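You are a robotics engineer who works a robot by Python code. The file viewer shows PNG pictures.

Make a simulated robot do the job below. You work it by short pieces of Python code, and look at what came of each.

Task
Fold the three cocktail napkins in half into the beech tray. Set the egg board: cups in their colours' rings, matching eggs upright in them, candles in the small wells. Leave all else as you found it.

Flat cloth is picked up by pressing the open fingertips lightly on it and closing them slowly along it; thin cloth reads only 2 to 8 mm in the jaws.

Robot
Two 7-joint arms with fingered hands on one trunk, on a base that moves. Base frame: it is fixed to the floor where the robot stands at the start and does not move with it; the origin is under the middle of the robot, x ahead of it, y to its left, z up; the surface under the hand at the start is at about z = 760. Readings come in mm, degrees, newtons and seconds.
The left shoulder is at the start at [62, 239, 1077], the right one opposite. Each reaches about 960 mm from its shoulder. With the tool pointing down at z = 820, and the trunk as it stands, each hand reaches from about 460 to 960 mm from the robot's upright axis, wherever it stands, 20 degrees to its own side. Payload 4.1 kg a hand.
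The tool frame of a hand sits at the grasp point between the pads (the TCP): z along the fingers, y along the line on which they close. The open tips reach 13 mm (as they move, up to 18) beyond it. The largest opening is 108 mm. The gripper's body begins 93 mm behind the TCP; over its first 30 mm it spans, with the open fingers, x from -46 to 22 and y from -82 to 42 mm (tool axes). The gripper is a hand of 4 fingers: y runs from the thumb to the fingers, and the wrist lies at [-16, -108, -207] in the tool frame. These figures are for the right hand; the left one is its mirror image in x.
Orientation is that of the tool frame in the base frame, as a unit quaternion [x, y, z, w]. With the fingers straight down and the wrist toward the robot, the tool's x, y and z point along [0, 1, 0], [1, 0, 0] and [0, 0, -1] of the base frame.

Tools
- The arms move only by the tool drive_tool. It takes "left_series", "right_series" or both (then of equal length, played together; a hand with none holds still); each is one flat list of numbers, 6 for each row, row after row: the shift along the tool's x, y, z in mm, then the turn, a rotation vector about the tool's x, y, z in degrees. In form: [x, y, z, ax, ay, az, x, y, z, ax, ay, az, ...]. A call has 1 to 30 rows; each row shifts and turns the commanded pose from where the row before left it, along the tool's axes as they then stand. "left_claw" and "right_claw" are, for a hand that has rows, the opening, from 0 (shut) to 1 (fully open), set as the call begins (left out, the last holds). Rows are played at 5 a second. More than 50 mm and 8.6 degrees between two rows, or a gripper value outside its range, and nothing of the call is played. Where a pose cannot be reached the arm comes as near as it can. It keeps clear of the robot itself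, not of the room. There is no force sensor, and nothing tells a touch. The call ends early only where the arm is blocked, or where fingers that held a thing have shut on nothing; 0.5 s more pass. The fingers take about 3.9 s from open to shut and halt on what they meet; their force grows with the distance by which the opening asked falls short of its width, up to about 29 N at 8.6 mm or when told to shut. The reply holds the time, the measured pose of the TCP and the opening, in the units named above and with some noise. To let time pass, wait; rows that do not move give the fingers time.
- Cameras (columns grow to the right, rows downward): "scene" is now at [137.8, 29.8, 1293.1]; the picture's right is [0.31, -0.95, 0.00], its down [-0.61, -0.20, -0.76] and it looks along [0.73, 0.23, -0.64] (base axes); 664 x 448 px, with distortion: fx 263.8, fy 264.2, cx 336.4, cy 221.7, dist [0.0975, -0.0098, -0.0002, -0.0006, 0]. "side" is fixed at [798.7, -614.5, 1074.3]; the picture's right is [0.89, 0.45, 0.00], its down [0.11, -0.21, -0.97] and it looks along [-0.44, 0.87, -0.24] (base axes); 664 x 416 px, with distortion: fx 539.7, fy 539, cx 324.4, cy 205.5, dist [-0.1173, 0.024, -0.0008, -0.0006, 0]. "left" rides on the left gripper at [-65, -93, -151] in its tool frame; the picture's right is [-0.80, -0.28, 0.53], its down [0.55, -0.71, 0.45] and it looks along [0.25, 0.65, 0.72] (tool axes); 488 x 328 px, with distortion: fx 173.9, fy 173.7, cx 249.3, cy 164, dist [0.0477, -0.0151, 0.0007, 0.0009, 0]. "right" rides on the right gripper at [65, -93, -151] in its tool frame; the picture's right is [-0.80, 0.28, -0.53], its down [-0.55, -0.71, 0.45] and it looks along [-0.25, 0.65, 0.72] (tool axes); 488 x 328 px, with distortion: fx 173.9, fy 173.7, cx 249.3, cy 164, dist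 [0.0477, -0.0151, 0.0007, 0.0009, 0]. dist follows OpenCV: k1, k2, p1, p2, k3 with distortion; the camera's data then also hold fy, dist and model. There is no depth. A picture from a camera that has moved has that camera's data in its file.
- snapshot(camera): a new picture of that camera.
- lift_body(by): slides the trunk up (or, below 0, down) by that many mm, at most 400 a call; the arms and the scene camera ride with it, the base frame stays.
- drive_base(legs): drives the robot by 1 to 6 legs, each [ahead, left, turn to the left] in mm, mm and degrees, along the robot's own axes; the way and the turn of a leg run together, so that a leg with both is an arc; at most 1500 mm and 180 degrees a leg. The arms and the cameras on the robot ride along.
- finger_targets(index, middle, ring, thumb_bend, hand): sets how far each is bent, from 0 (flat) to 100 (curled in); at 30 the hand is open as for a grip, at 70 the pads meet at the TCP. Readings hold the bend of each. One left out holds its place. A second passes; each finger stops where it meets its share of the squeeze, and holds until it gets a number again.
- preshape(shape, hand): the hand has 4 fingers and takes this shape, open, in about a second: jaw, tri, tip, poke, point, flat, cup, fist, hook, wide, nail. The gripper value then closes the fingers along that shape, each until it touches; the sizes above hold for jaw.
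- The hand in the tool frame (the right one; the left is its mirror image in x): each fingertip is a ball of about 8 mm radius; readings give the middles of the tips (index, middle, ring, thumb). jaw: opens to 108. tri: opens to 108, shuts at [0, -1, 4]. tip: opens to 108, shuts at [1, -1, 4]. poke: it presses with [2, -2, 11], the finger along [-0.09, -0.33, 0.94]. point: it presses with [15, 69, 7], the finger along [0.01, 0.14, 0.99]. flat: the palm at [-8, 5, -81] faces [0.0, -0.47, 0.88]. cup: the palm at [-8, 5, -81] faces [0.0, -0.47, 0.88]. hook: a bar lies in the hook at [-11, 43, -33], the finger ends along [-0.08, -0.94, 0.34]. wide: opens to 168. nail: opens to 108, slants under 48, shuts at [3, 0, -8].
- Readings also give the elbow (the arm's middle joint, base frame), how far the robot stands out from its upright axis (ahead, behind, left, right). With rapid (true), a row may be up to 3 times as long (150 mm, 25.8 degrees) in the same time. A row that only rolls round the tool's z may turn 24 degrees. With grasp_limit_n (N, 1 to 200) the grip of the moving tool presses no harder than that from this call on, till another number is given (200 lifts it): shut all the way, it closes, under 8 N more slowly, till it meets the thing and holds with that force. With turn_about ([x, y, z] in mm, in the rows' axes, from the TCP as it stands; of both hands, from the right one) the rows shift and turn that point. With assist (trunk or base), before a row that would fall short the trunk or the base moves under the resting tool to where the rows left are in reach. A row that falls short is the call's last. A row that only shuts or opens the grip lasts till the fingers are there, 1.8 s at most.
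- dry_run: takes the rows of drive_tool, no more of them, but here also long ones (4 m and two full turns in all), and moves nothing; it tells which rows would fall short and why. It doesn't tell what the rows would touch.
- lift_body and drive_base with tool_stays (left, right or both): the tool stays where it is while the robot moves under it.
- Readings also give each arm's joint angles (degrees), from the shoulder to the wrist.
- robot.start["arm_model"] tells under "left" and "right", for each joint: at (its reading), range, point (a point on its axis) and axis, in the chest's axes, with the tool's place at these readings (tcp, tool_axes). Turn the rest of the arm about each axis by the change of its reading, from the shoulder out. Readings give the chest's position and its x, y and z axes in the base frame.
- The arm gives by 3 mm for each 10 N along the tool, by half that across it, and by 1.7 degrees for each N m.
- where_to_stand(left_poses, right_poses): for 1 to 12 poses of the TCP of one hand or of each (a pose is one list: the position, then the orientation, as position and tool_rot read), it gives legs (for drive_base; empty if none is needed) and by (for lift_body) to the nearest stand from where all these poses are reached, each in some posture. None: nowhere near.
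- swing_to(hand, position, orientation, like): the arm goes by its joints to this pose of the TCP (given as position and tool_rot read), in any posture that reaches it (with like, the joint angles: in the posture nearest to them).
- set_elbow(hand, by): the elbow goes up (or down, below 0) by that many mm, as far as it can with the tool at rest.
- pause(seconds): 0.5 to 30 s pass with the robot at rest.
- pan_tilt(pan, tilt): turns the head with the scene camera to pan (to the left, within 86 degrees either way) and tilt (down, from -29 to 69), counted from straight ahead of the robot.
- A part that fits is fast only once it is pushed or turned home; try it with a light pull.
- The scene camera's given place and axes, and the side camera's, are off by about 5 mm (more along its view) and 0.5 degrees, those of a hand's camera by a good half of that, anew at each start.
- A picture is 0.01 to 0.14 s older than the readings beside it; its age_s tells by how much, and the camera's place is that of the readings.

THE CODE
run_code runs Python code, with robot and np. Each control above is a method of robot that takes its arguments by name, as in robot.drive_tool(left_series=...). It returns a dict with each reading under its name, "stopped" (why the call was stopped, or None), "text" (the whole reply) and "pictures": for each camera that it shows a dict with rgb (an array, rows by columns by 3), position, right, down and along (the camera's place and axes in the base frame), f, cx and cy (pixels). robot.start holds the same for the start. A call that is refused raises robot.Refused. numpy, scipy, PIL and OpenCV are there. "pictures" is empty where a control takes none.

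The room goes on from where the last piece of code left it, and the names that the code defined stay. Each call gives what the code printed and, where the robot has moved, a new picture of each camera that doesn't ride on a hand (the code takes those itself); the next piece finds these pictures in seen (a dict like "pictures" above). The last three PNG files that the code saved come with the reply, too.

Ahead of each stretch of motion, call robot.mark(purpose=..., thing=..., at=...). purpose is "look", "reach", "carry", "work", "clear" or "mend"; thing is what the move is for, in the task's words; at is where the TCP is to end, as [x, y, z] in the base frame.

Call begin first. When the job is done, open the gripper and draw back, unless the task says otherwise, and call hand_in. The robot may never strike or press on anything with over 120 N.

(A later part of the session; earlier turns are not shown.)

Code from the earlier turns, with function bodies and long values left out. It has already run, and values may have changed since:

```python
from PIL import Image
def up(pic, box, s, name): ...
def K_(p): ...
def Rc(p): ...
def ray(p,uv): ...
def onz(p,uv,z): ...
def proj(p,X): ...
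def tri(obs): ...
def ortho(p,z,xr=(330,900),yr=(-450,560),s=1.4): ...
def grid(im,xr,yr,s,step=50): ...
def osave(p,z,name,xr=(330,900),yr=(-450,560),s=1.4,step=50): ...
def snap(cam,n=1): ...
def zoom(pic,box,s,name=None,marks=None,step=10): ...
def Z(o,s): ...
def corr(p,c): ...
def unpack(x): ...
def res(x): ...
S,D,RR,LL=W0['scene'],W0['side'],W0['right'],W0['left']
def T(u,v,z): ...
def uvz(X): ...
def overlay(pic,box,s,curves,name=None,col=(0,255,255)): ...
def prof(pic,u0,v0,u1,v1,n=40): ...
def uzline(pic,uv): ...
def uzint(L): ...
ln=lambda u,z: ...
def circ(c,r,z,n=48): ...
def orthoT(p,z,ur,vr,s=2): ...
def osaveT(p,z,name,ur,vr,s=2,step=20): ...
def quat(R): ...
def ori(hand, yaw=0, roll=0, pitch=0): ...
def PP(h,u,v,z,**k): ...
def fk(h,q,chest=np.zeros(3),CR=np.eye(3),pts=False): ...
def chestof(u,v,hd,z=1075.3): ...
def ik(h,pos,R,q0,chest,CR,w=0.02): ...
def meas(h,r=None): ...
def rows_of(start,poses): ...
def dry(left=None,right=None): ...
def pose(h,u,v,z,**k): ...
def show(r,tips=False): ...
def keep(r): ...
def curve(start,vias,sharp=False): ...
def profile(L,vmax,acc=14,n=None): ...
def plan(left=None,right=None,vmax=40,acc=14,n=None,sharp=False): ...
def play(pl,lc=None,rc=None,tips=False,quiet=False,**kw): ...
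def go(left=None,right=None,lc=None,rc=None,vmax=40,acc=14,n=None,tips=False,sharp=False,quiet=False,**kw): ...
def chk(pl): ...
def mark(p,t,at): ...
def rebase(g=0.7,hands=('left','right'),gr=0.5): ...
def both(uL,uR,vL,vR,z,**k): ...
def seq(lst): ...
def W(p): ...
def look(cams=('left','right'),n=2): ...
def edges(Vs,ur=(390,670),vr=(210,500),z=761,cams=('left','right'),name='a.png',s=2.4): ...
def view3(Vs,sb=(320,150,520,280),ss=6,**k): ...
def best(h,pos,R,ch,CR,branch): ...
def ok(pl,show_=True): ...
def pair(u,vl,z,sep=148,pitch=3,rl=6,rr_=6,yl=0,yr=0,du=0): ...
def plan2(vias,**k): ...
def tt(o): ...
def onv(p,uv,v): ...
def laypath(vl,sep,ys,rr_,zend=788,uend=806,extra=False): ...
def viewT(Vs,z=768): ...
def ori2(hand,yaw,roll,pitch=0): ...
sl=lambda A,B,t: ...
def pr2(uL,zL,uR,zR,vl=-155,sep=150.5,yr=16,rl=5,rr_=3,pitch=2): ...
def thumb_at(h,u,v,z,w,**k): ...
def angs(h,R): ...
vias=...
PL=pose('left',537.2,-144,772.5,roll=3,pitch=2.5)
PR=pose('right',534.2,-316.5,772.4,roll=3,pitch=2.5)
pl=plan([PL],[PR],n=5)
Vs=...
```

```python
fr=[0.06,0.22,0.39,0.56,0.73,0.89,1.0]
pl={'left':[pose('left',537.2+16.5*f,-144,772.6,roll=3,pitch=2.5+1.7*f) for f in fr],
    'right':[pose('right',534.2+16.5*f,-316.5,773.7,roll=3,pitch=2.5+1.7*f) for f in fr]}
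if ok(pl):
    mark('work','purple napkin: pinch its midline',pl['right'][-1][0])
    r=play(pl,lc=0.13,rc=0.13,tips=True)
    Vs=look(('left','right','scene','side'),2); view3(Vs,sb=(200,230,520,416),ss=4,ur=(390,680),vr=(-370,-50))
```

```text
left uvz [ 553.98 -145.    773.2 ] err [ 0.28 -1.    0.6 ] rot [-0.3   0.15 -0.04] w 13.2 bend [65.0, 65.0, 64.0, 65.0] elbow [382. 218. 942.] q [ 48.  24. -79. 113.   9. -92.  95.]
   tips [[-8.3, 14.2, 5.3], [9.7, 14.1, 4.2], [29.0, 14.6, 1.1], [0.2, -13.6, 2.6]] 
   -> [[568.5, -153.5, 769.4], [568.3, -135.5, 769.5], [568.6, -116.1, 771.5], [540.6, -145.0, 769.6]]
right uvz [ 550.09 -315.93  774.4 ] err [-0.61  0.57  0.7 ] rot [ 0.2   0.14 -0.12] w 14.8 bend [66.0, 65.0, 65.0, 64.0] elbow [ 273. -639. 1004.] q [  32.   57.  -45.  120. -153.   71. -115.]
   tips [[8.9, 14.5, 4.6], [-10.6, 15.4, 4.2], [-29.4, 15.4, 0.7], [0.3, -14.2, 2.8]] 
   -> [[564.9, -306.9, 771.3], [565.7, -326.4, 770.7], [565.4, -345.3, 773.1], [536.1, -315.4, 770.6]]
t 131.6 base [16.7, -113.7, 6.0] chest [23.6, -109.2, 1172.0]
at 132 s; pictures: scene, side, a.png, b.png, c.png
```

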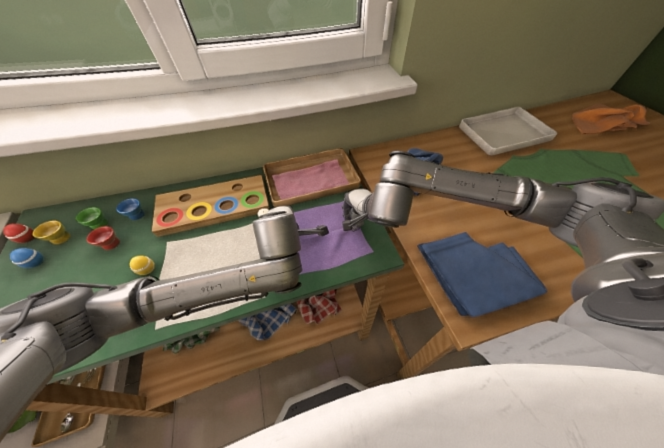

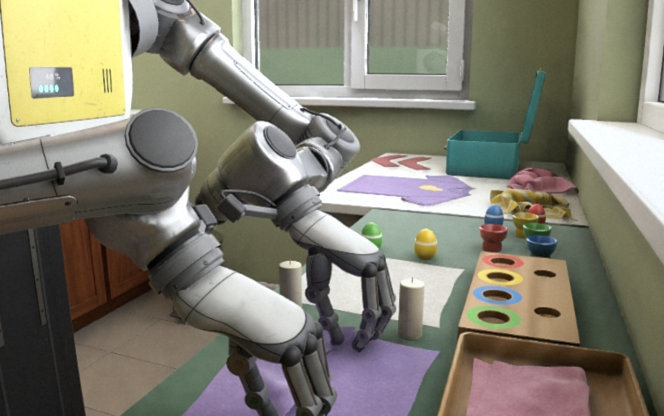

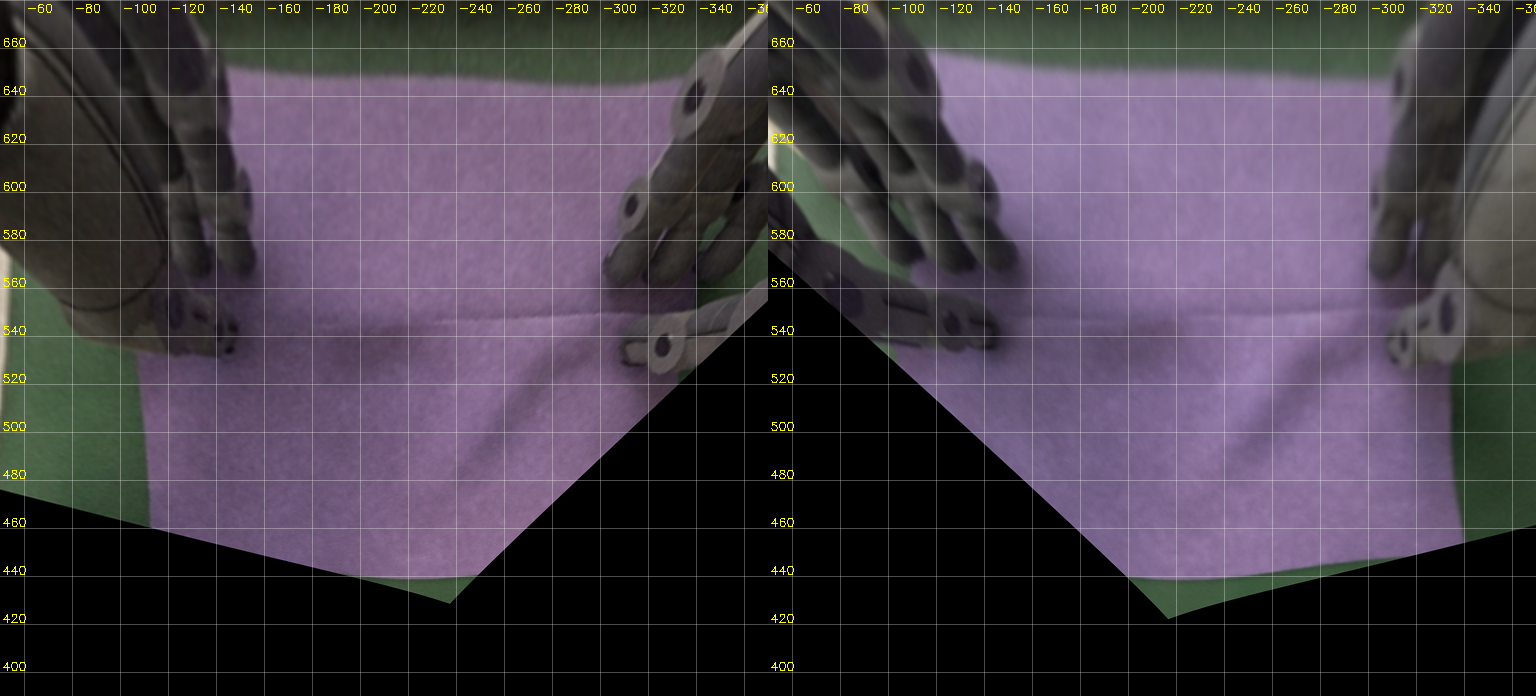

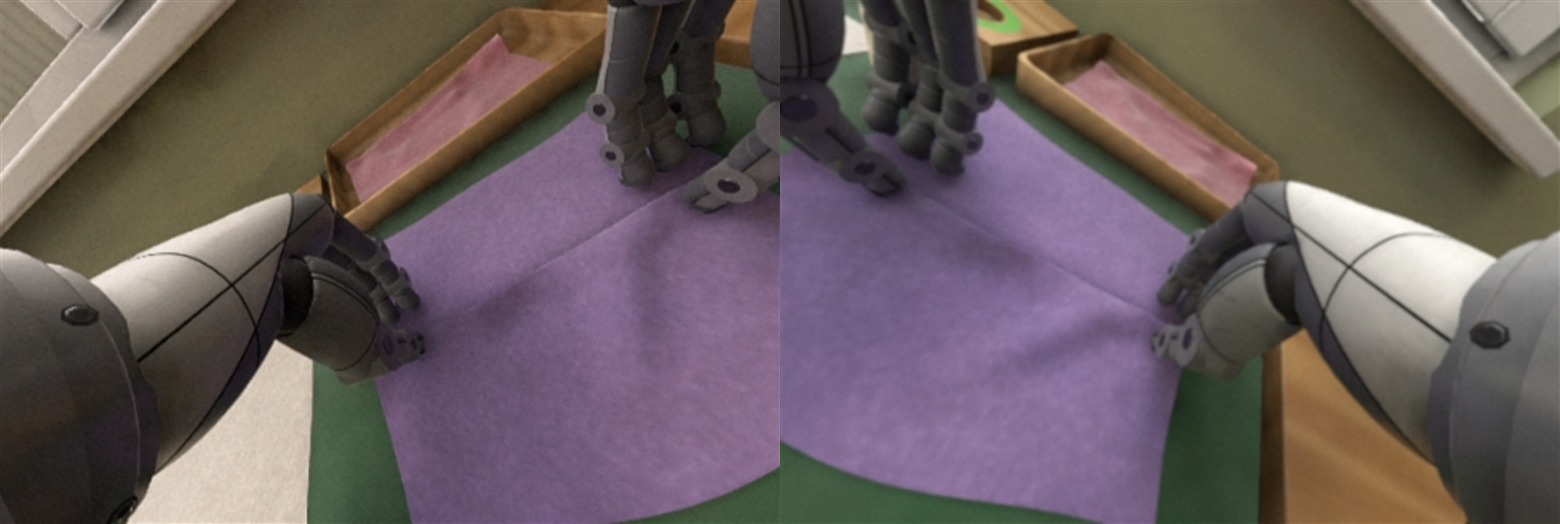

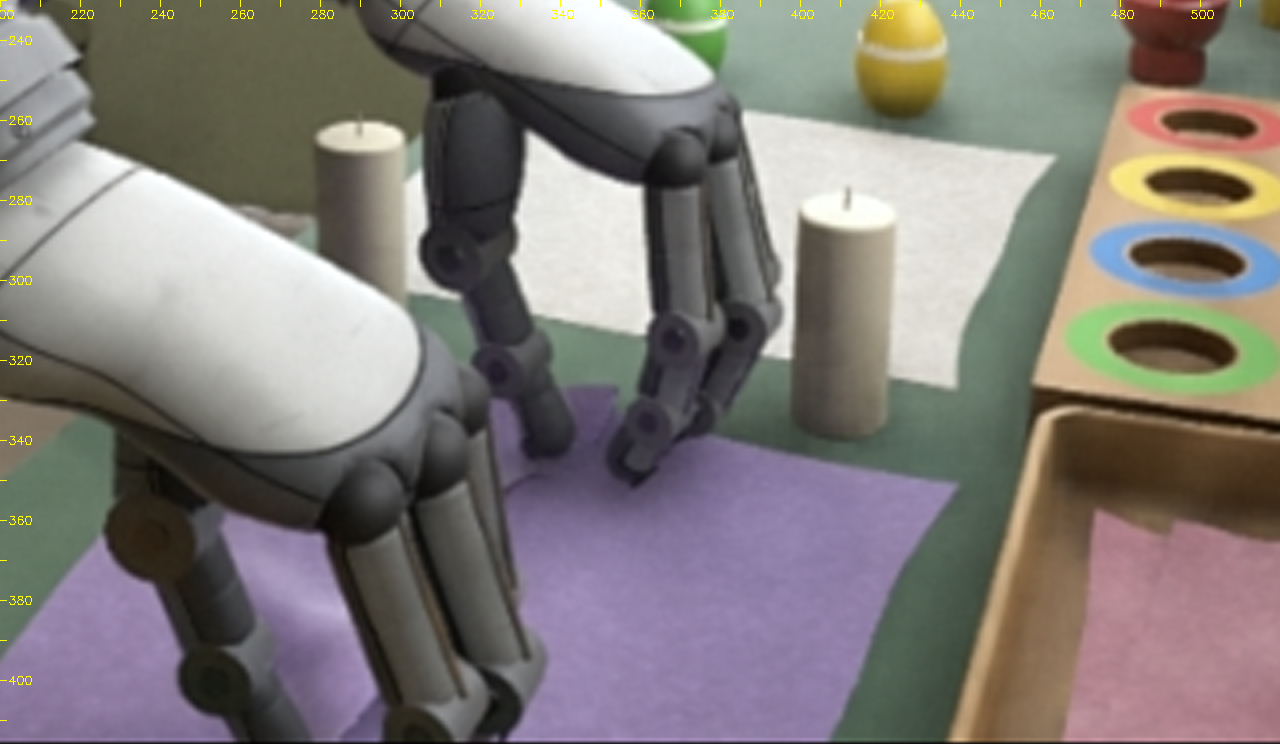

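```python
def two(seq,vl=-144,vr=-316.5,zl=772.3,zr=773.5,roll=3):
    return {'left':[pose('left',ul,vl,zl+dz,roll=roll,pitch=p) for ul,ur,dz,p in seq],
            'right':[pose('right',ur,vr,zr+dz,roll=roll,pitch=p) for ul,ur,dz,p in seq]}
pl=two([(553.7,550.7,5,3.8),(552.5,549.5,8,3.2),(550,547,8.5,2.4),(547,544,7,1.6),(545.5,542.5,4,1.1),(545,542,1.5,1.0),(545,542,0.3,1.0)])
if ok(pl):
    mark('mend','purple napkin: draw the pleat flat',pl['right'][-1][0])
    r=play(pl,lc=0.29,rc=0.29,tips=True)
    Vs=look(('left','right','scene','side'),2); view3(Vs,sb=(260,270,460,416),ss=6,ur=(390,680),vr=(-370,-50))
```

```text
left uvz [ 544.99 -144.46  773.  ] err [-0.01 -0.46  0.4 ] rot [ 0.02 -0.14  0.14] w 30.0 bend [59.0, 58.0, 58.0, 59.0] elbow [384. 218. 944.] q [ 48.  24. -78. 114.  12. -93.  95.]
   tips [[-9.0, 23.1, 4.3], [9.7, 22.7, 3.9], [27.6, 22.3, 1.4], [1.4, -24.2, 3.2]] 
   -> [[568.2, -153.6, 769.6], [567.7, -134.9, 769.1], [567.2, -116.9, 770.6], [520.9, -143.3, 769.3]]
right uvz [ 542.03 -316.09  773.9 ] err [0.03 0.41 0.1 ] rot [-0.06 -0.2  -0.3 ] w 30.8 bend [59.0, 58.0, 58.0, 58.0] elbow [ 275. -638. 1005.] q [  32.   57.  -45.  120. -150.   73. -116.]
   tips [[9.2, 23.7, 5.2], [-10.6, 23.9, 4.8], [-28.2, 23.9, 1.3], [-1.6, -24.1, 3.1]] 
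   -> [[565.9, -306.8, 769.7], [566.0, -326.6, 769.1], [565.8, -344.3, 771.7], [518.0, -317.4, 770.2]]
t 133.4 base [16.7, -113.7, 6.0] chest [23.6, -109.2, 1172.1]
at 133 s; pictures: scene, side, a.png, b.png, c.png
```

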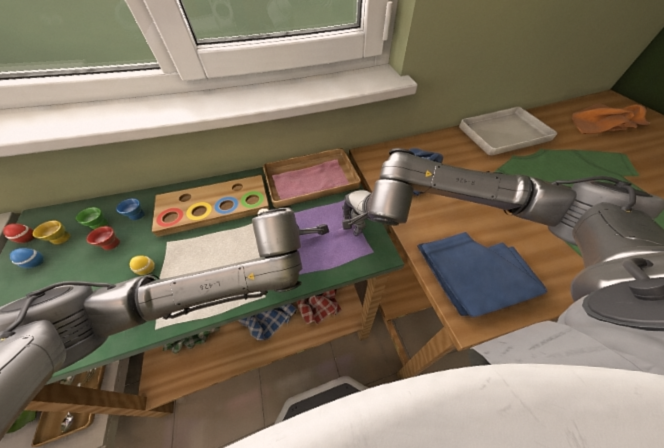

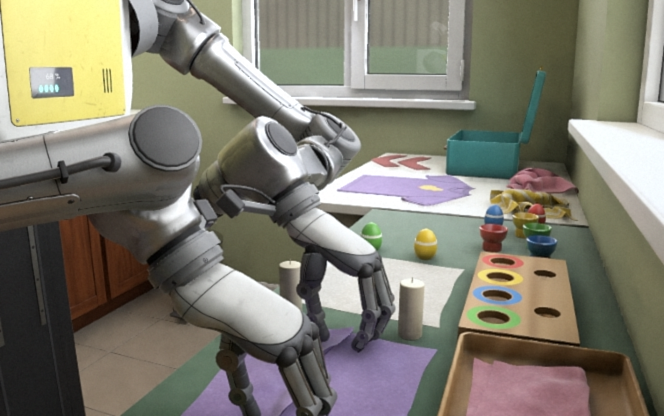

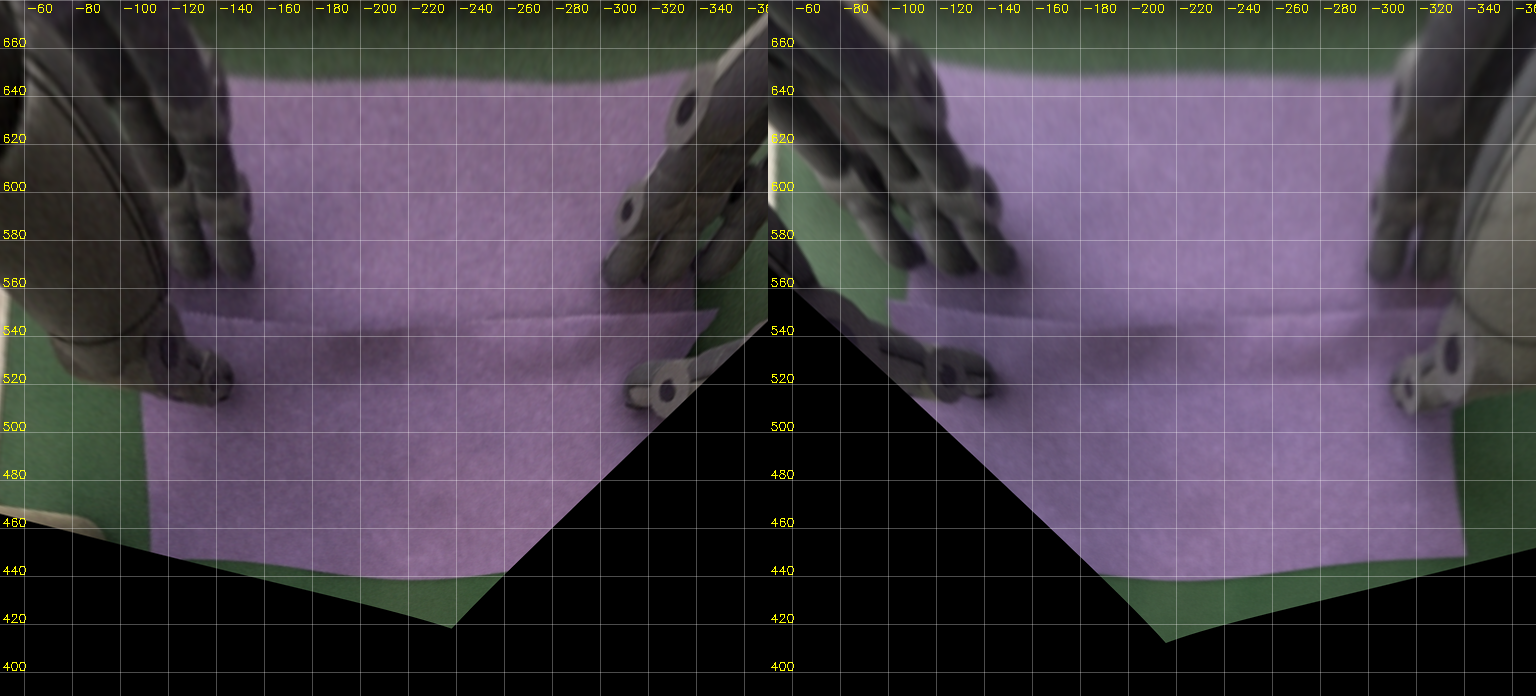

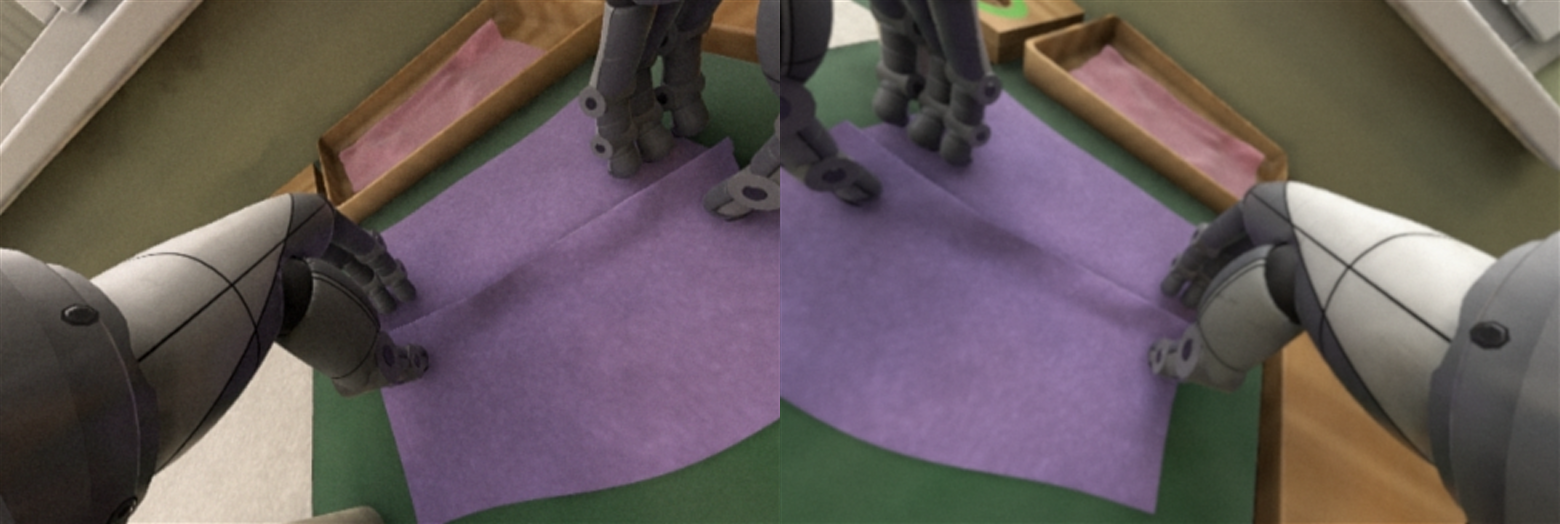

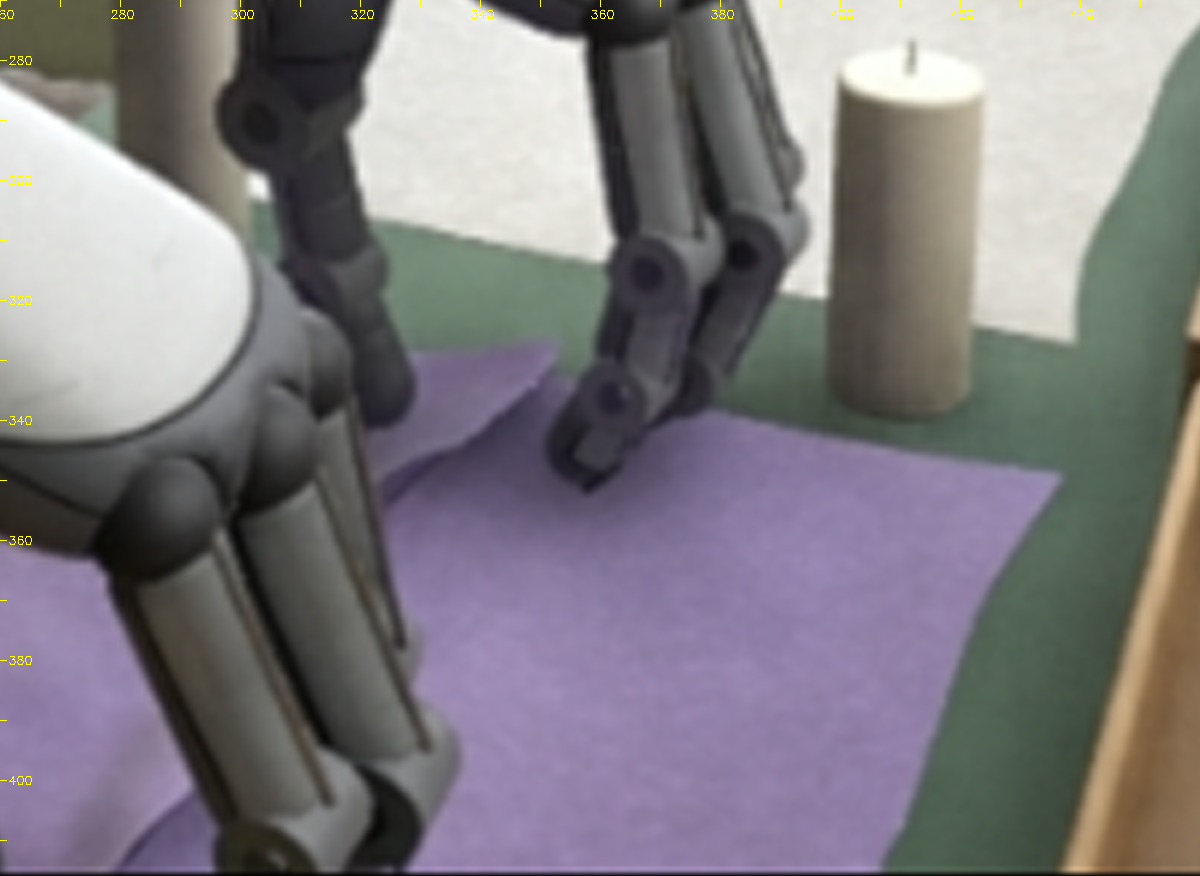

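```python
fr=[0.0,0.1,0.3,0.52,0.75,0.92,1.0]
pl={'left':[pose('left',545-13.5*f,-144,772.1,roll=3,pitch=0.9+0.1*f) for f in fr],
    'right':[pose('right',542-13.5*f,-316.5,773.0,roll=3,pitch=1.1+0.1*f) for f in fr]}
if ok(pl):
    mark('mend','purple napkin: draw the pleat flat',pl['right'][-1][0])
    r=play(pl,lc=0.54,rc=0.54,tips=True)
    Vs=look(('left','right','scene','side'),2); view3(Vs,sb=(260,270,460,416),ss=6,ur=(390,680),vr=(-370,-50))
```

```text
left uvz [ 532.32 -144.43  772.6 ] err [ 0.82 -0.43  0.5 ] rot [ 0.02 -0.14  0.14] w 55.2 bend [48.0, 49.0, 49.0, 51.0] elbow [380. 218. 939.] q [ 47.  24. -79. 116.  11. -94.  95.]
   tips [[-9.3, 36.9, 4.0], [8.1, 36.9, 4.3], [28.4, 36.9, -0.3], [2.8, -35.2, 3.1]] 
   -> [[569.3, -153.8, 769.8], [569.3, -136.4, 768.6], [569.1, -115.9, 772.2], [497.2, -141.9, 768.7]]
right uvz [ 528.71 -315.59  773.6 ] err [0.21 0.91 0.6 ] rot [-0.06 -0.   -0.29] w 55.2 bend [48.0, 48.0, 49.0, 50.0] elbow [ 268. -642. 1005.] q [  31.   58.  -45.  122. -150.   73. -115.]
   tips [[8.5, 36.8, 4.1], [-9.3, 36.7, 3.2], [-28.2, 36.1, 0.1], [-3.7, -35.7, 2.4]] 
   -> [[565.6, -307.1, 770.7], [565.4, -324.9, 770.7], [564.7, -344.0, 772.8], [493.0, -318.9, 770.3]]
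t 135.2 base [16.7, -113.7, 6.0] chest [23.7, -109.0, 1172.1]
at 136 s; pictures: scene, side, a.png, b.png, c.png
```

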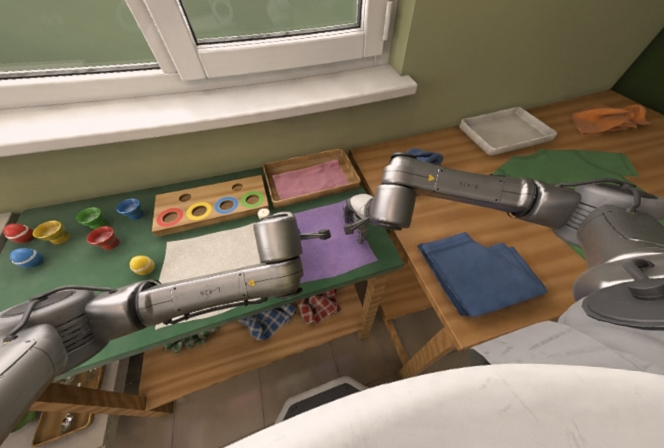

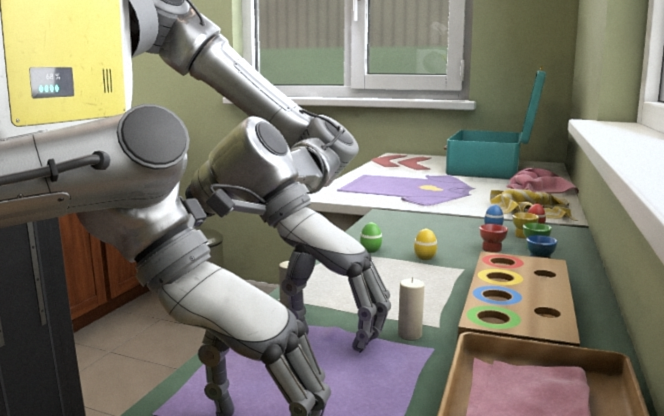

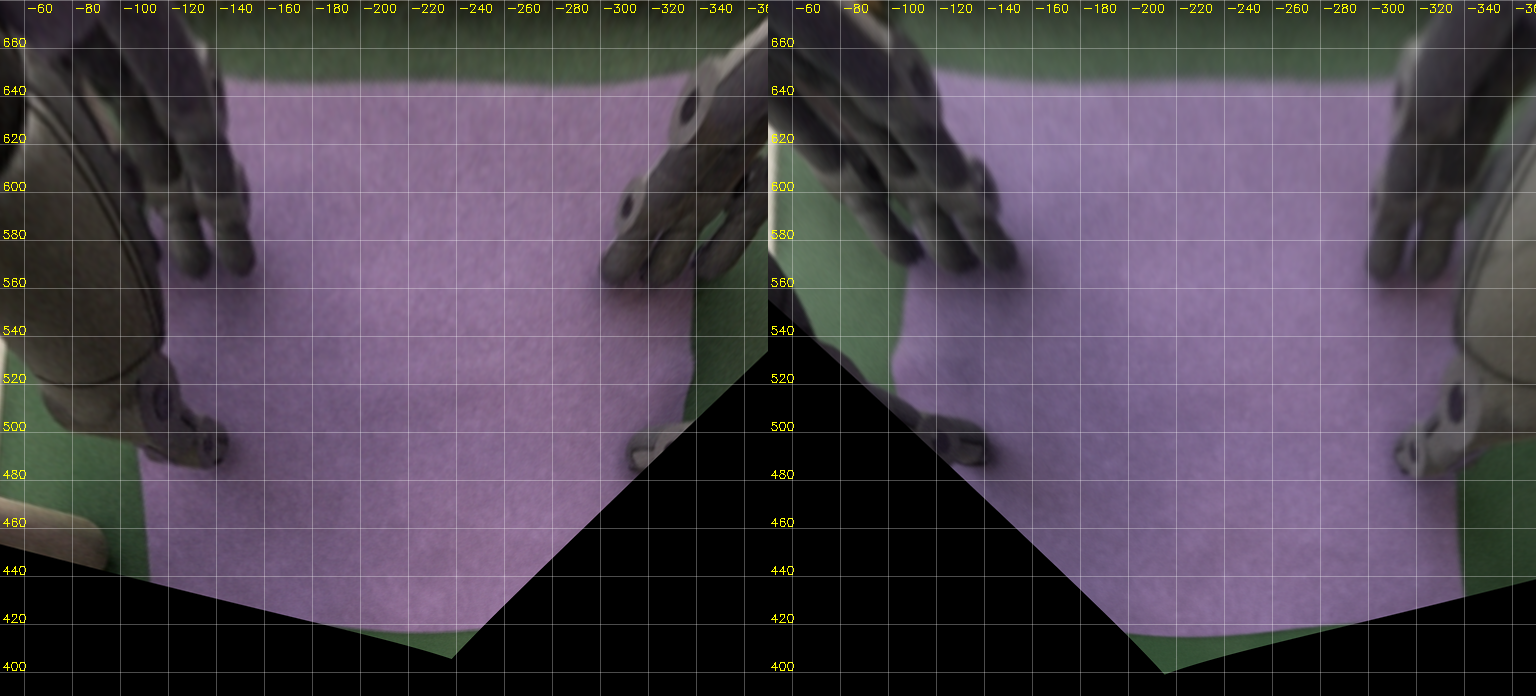

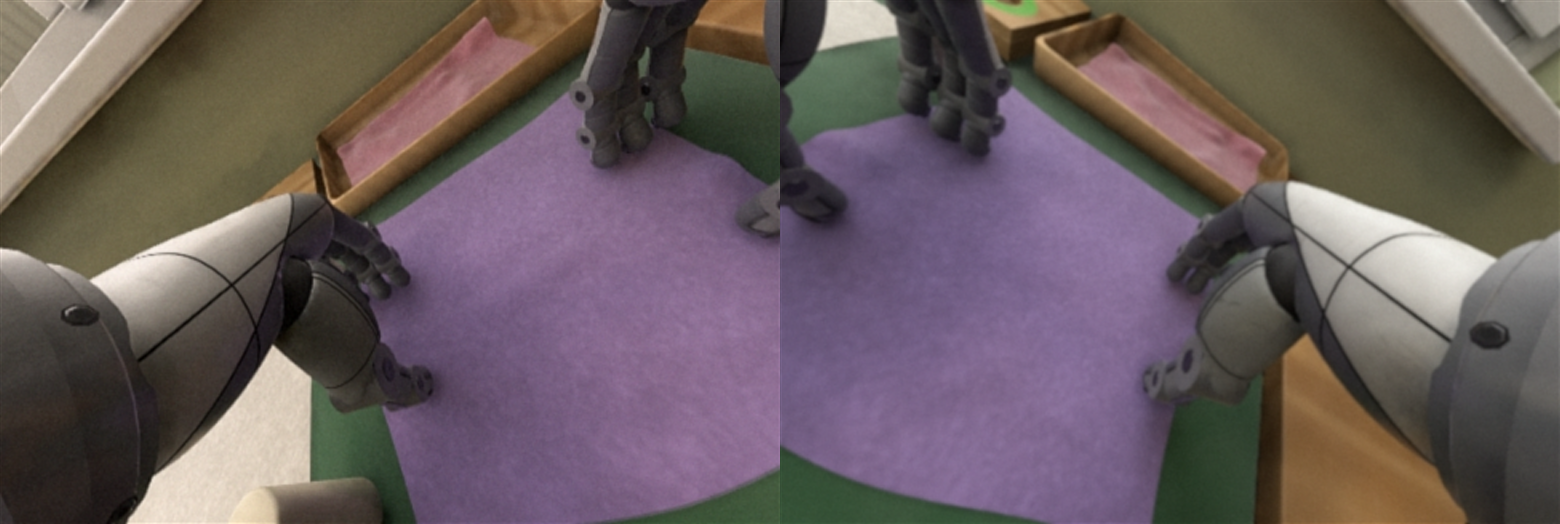

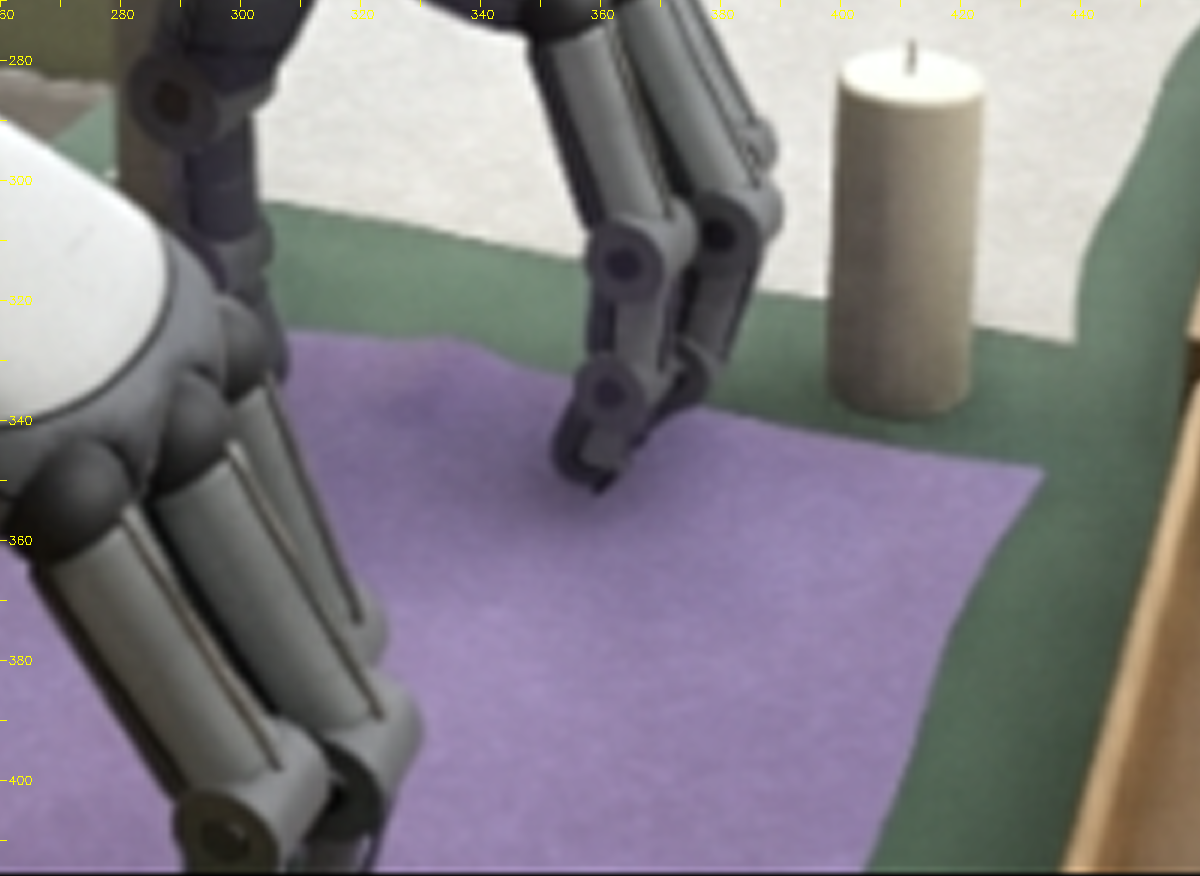

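```python
pl=two([(531.6,528.6,5,1.0),(531.8,529,8.5,1.1),(532.3,530,9.5,1.3),(533.2,531.8,9.5,1.5),(534.4,534,9.5,1.7),(535.5,536,8.5,1.9),(536.2,537.2,6,2.0),(536.5,537.5,2.8,2.0),(536.5,537.5,0.8,2.0),(536.5,537.5,0.0,2.0)],zl=772.3,zr=773.2)
if ok(pl):
    mark('mend','purple napkin: set the fingertips astride the midline',pl['right'][-1][0])
    r=play(pl,lc=0.25,rc=0.25,tips=True)
    Vs=look(('left','right','scene','side'),2); view3(Vs,sb=(260,270,460,416),ss=6,ur=(390,680),vr=(-370,-50))
```

```text
left uvz [ 536.12 -144.63  773.  ] err [-0.38 -0.63  0.7 ] rot [-0.27 -0.02  0.11] w 27.2 bend [61.0, 60.0, 60.0, 60.0] elbow [381. 219. 941.] q [ 48.  24. -79. 115.  10. -94.  96.]
   tips [[-8.6, 21.1, 4.2], [8.6, 21.5, 4.3], [27.5, 22.0, 0.4], [1.3, -21.6, 2.8]] 
   -> [[557.4, -153.4, 770.0], [557.7, -136.2, 769.0], [558.1, -117.1, 771.8], [514.6, -143.6, 769.4]]
right uvz [ 537.72 -315.94  774.2 ] err [0.22 0.56 1.  ] rot [ 0.06 -0.19 -0.19] w 26.8 bend [60.0, 60.0, 60.0, 60.0] elbow [ 271. -641. 1005.] q [  32.   57.  -45.  121. -151.   72. -116.]
   tips [[9.1, 20.6, 4.0], [-8.6, 21.1, 3.3], [-28.3, 22.2, 0.0], [-1.1, -21.3, 3.4]] 
   -> [[558.5, -306.7, 771.5], [558.9, -324.5, 771.3], [559.8, -344.3, 773.5], [516.6, -316.7, 769.9]]
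t 137.7 base [16.7, -113.7, 6.0] chest [23.4, -109.3, 1171.9]
at 138 s; pictures: scene, side, a.png, b.png, c.png
```

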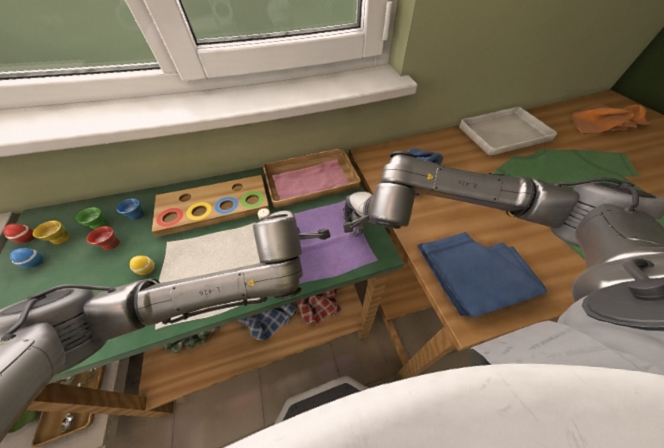

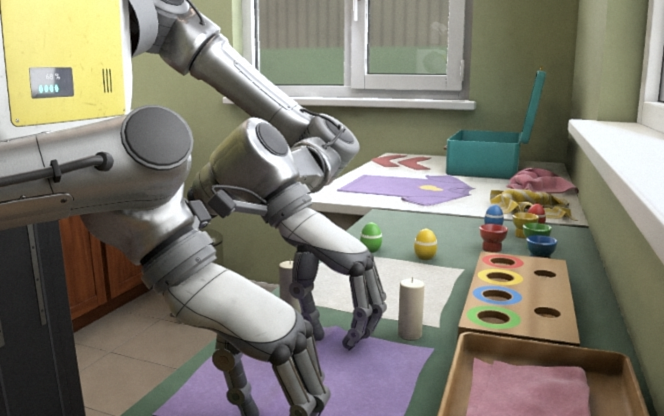

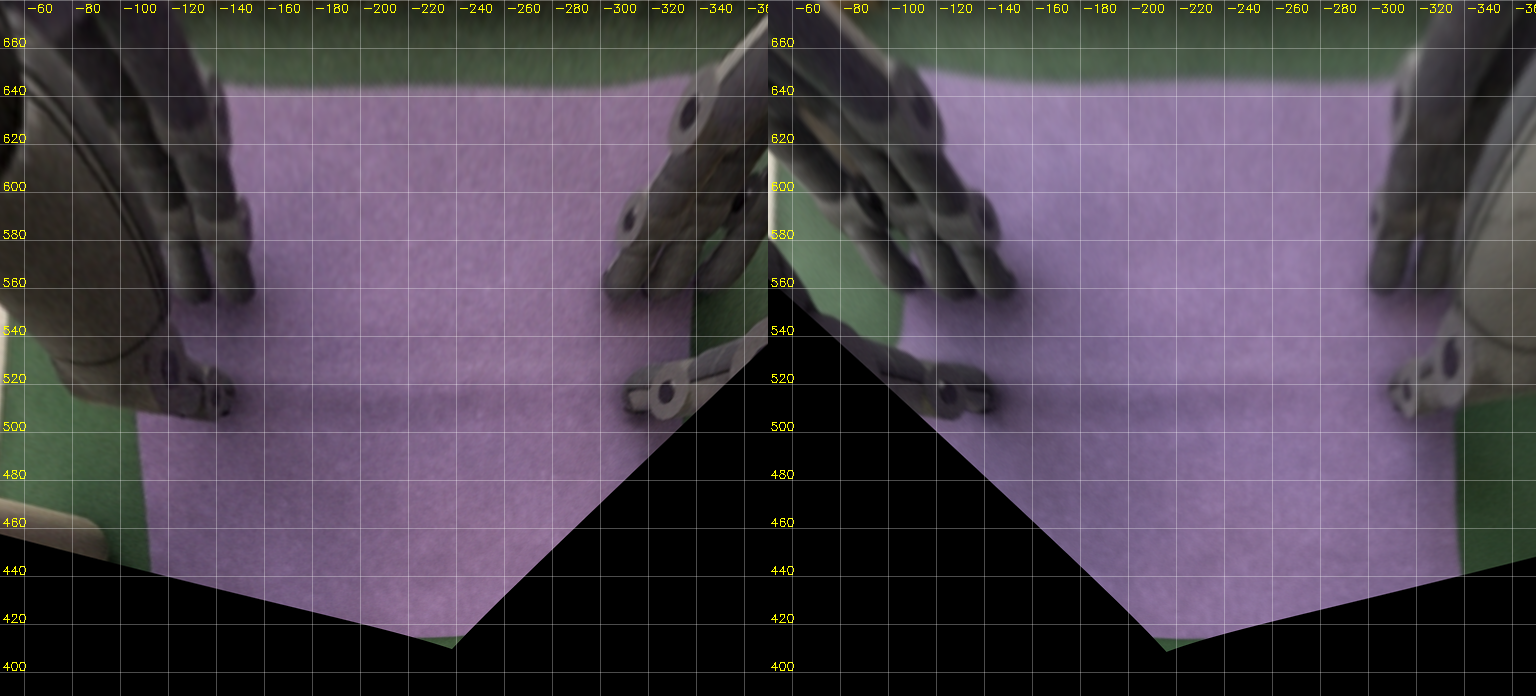

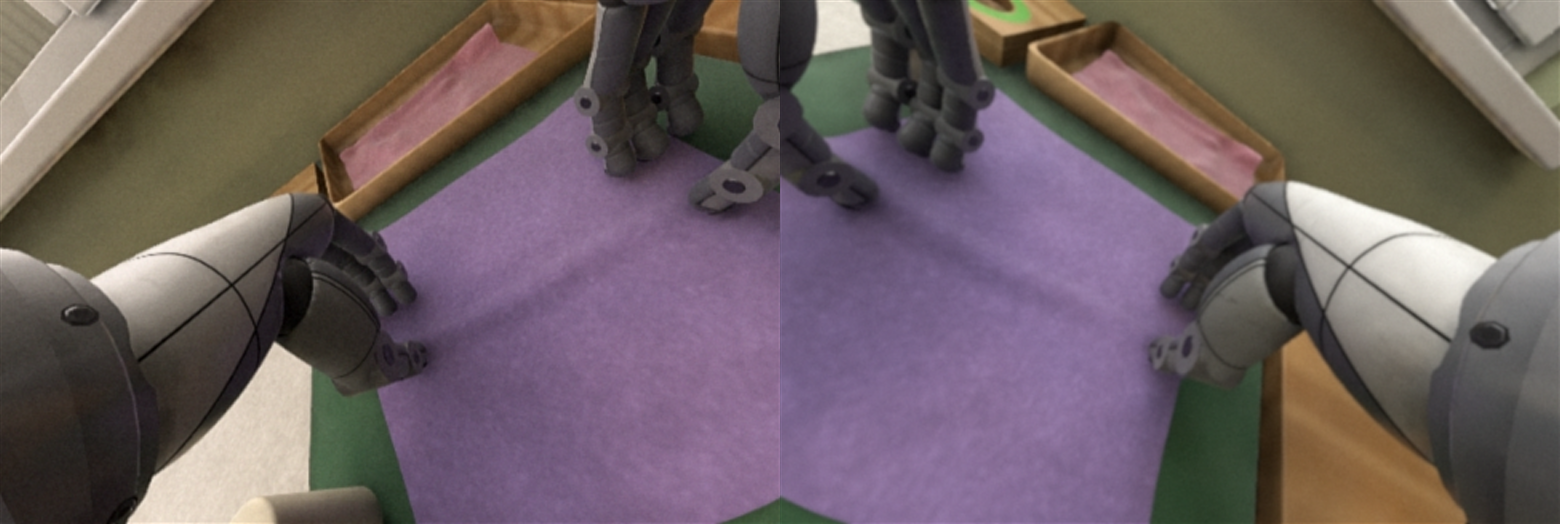

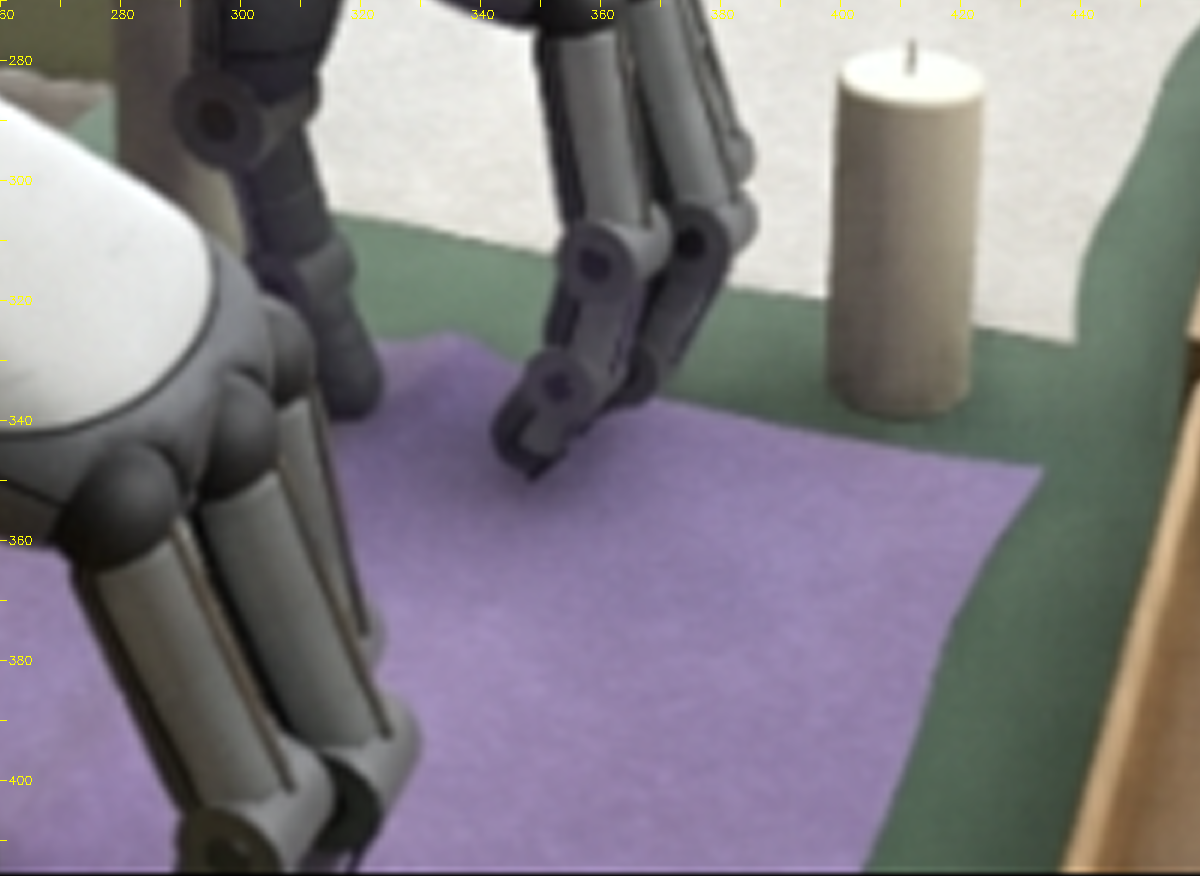

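```python
Vs=look(('left','right','side'),4)
sdv=W(Vs['side'])
for px in[(324,327),(329,326.7),(335,325.4),(340,327),(346,331.5)]:
    print(px,[uvz(onv(sdv,px,v)).round(1) for v in(-106,)])
zoom(Vs['side'],(305,310,375,355),16,'c.png')
Image.fromarray(np.hstack([zoom(Vs['left'],(400,60,488,150),8),zoom(Vs['right'],(0,50,88,140),8)])).save('b.png')
```

```text
(324, 327) [array([ 494.9, -158.6,  761.1])]
(329, 326.7) [array([ 501.6, -159.3,  762.7])]
(335, 325.4) [array([ 509.6, -160.1,  765.9])]
(340, 327) [array([ 516.2, -160.8,  764.8])]
(346, 331.5) [array([ 524.2, -161.7,  760. ])]
at 138 s; pictures: c.png, b.png
```

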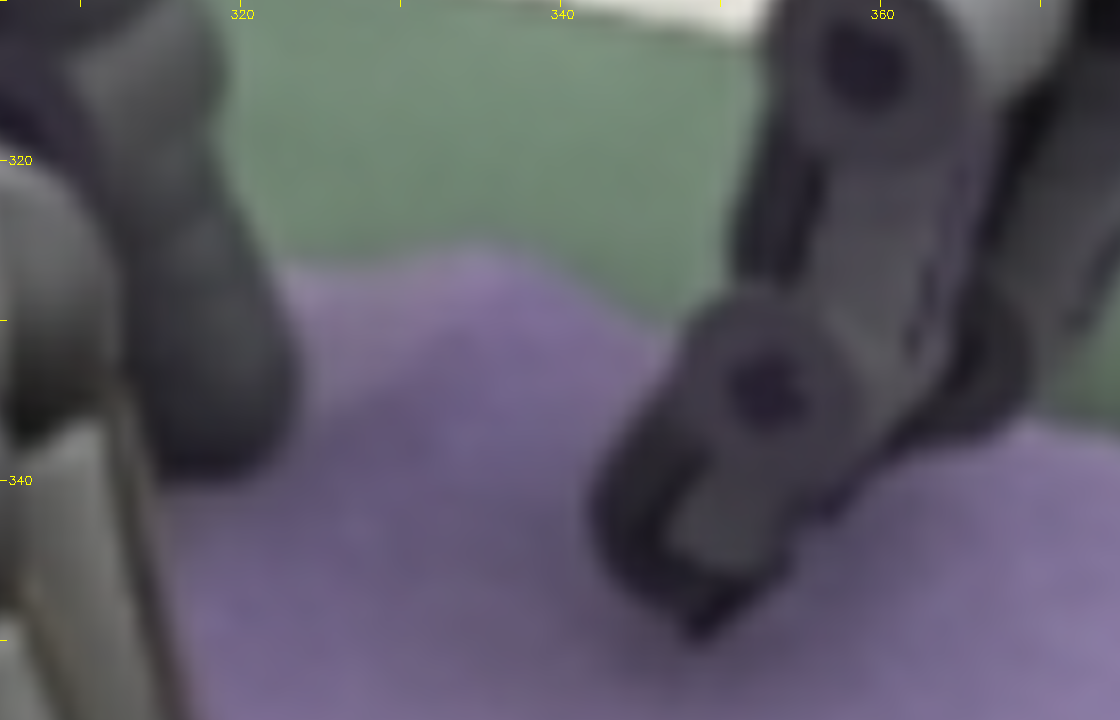

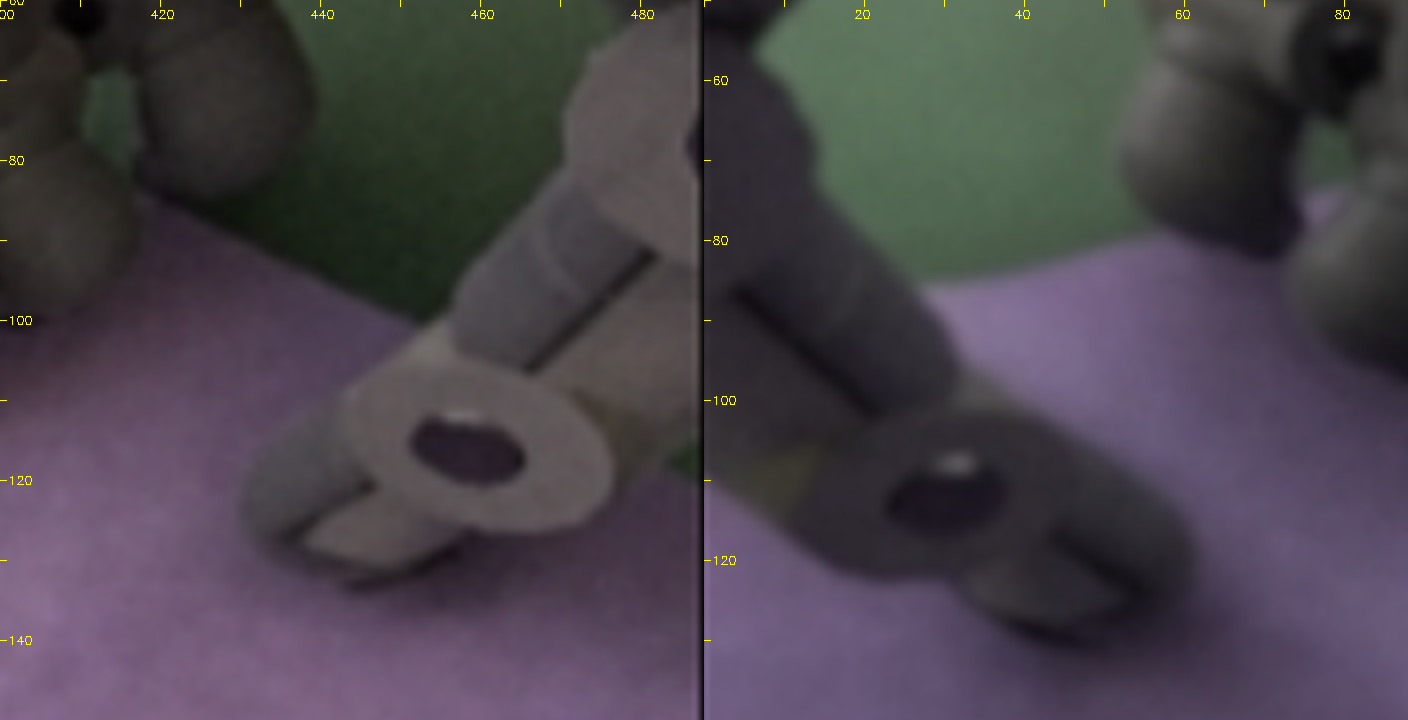

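```python
fr=[0.05,0.35,0.7,1.0]
pl={'left':[pose('left',536.5+7*f,-144,772.4,roll=3,pitch=2.0+0.5*f) for f in fr],
    'right':[pose('right',537.5+7*f,-316.5,773.3,roll=3,pitch=1.7+0.5*f) for f in fr]}
if ok(pl):
    mark('work','purple napkin: pinch its midline',pl['right'][-1][0])
    r=play(pl,lc=0.115,rc=0.115,tips=True)
    Vs=look(('left','right','scene','side'),2); view3(Vs,sb=(280,290,400,380),ss=10,ur=(390,680),vr=(-370,-50))
```

```text
left uvz [ 544.1  -144.26  772.1 ] err [ 0.6  -0.26 -0.3 ] rot [0.2  0.13 0.1 ] w 13.2 bend [71.0, 69.0, 68.0, 78.0] elbow [383. 218. 942.] q [ 48.  24. -79. 114.  10. -93.  95.]
   tips [[-7.7, 8.1, 1.8], [9.8, 10.6, 1.9], [27.4, 10.5, 0.2], [-2.9, -1.2, -1.4]] 
   -> [[552.3, -152.0, 771.0], [554.8, -134.5, 770.2], [554.6, -116.9, 771.0], [542.8, -147.1, 773.6]]
right uvz [ 544.6  -315.55  773.1 ] err [ 0.1   0.95 -0.2 ] rot [ 0.05  0.01 -0.1 ] w 14.4 bend [71.0, 69.0, 69.0, 63.0] elbow [ 274. -639. 1005.] q [  32.   57.  -45.  120. -151.   72. -116.]
   tips [[8.7, 7.0, 2.1], [-9.9, 11.9, 1.5], [-27.8, 10.0, 0.6], [2.3, -3.9, -1.1]] 
   -> [[551.7, -306.8, 771.7], [556.5, -325.4, 771.5], [554.6, -343.3, 771.4], [540.7, -313.3, 774.2]]
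t 139.0 base [16.7, -113.7, 6.0] chest [24.0, -109.1, 1171.7]
at 140 s; pictures: scene, side, a.png, b.png, c.png
```

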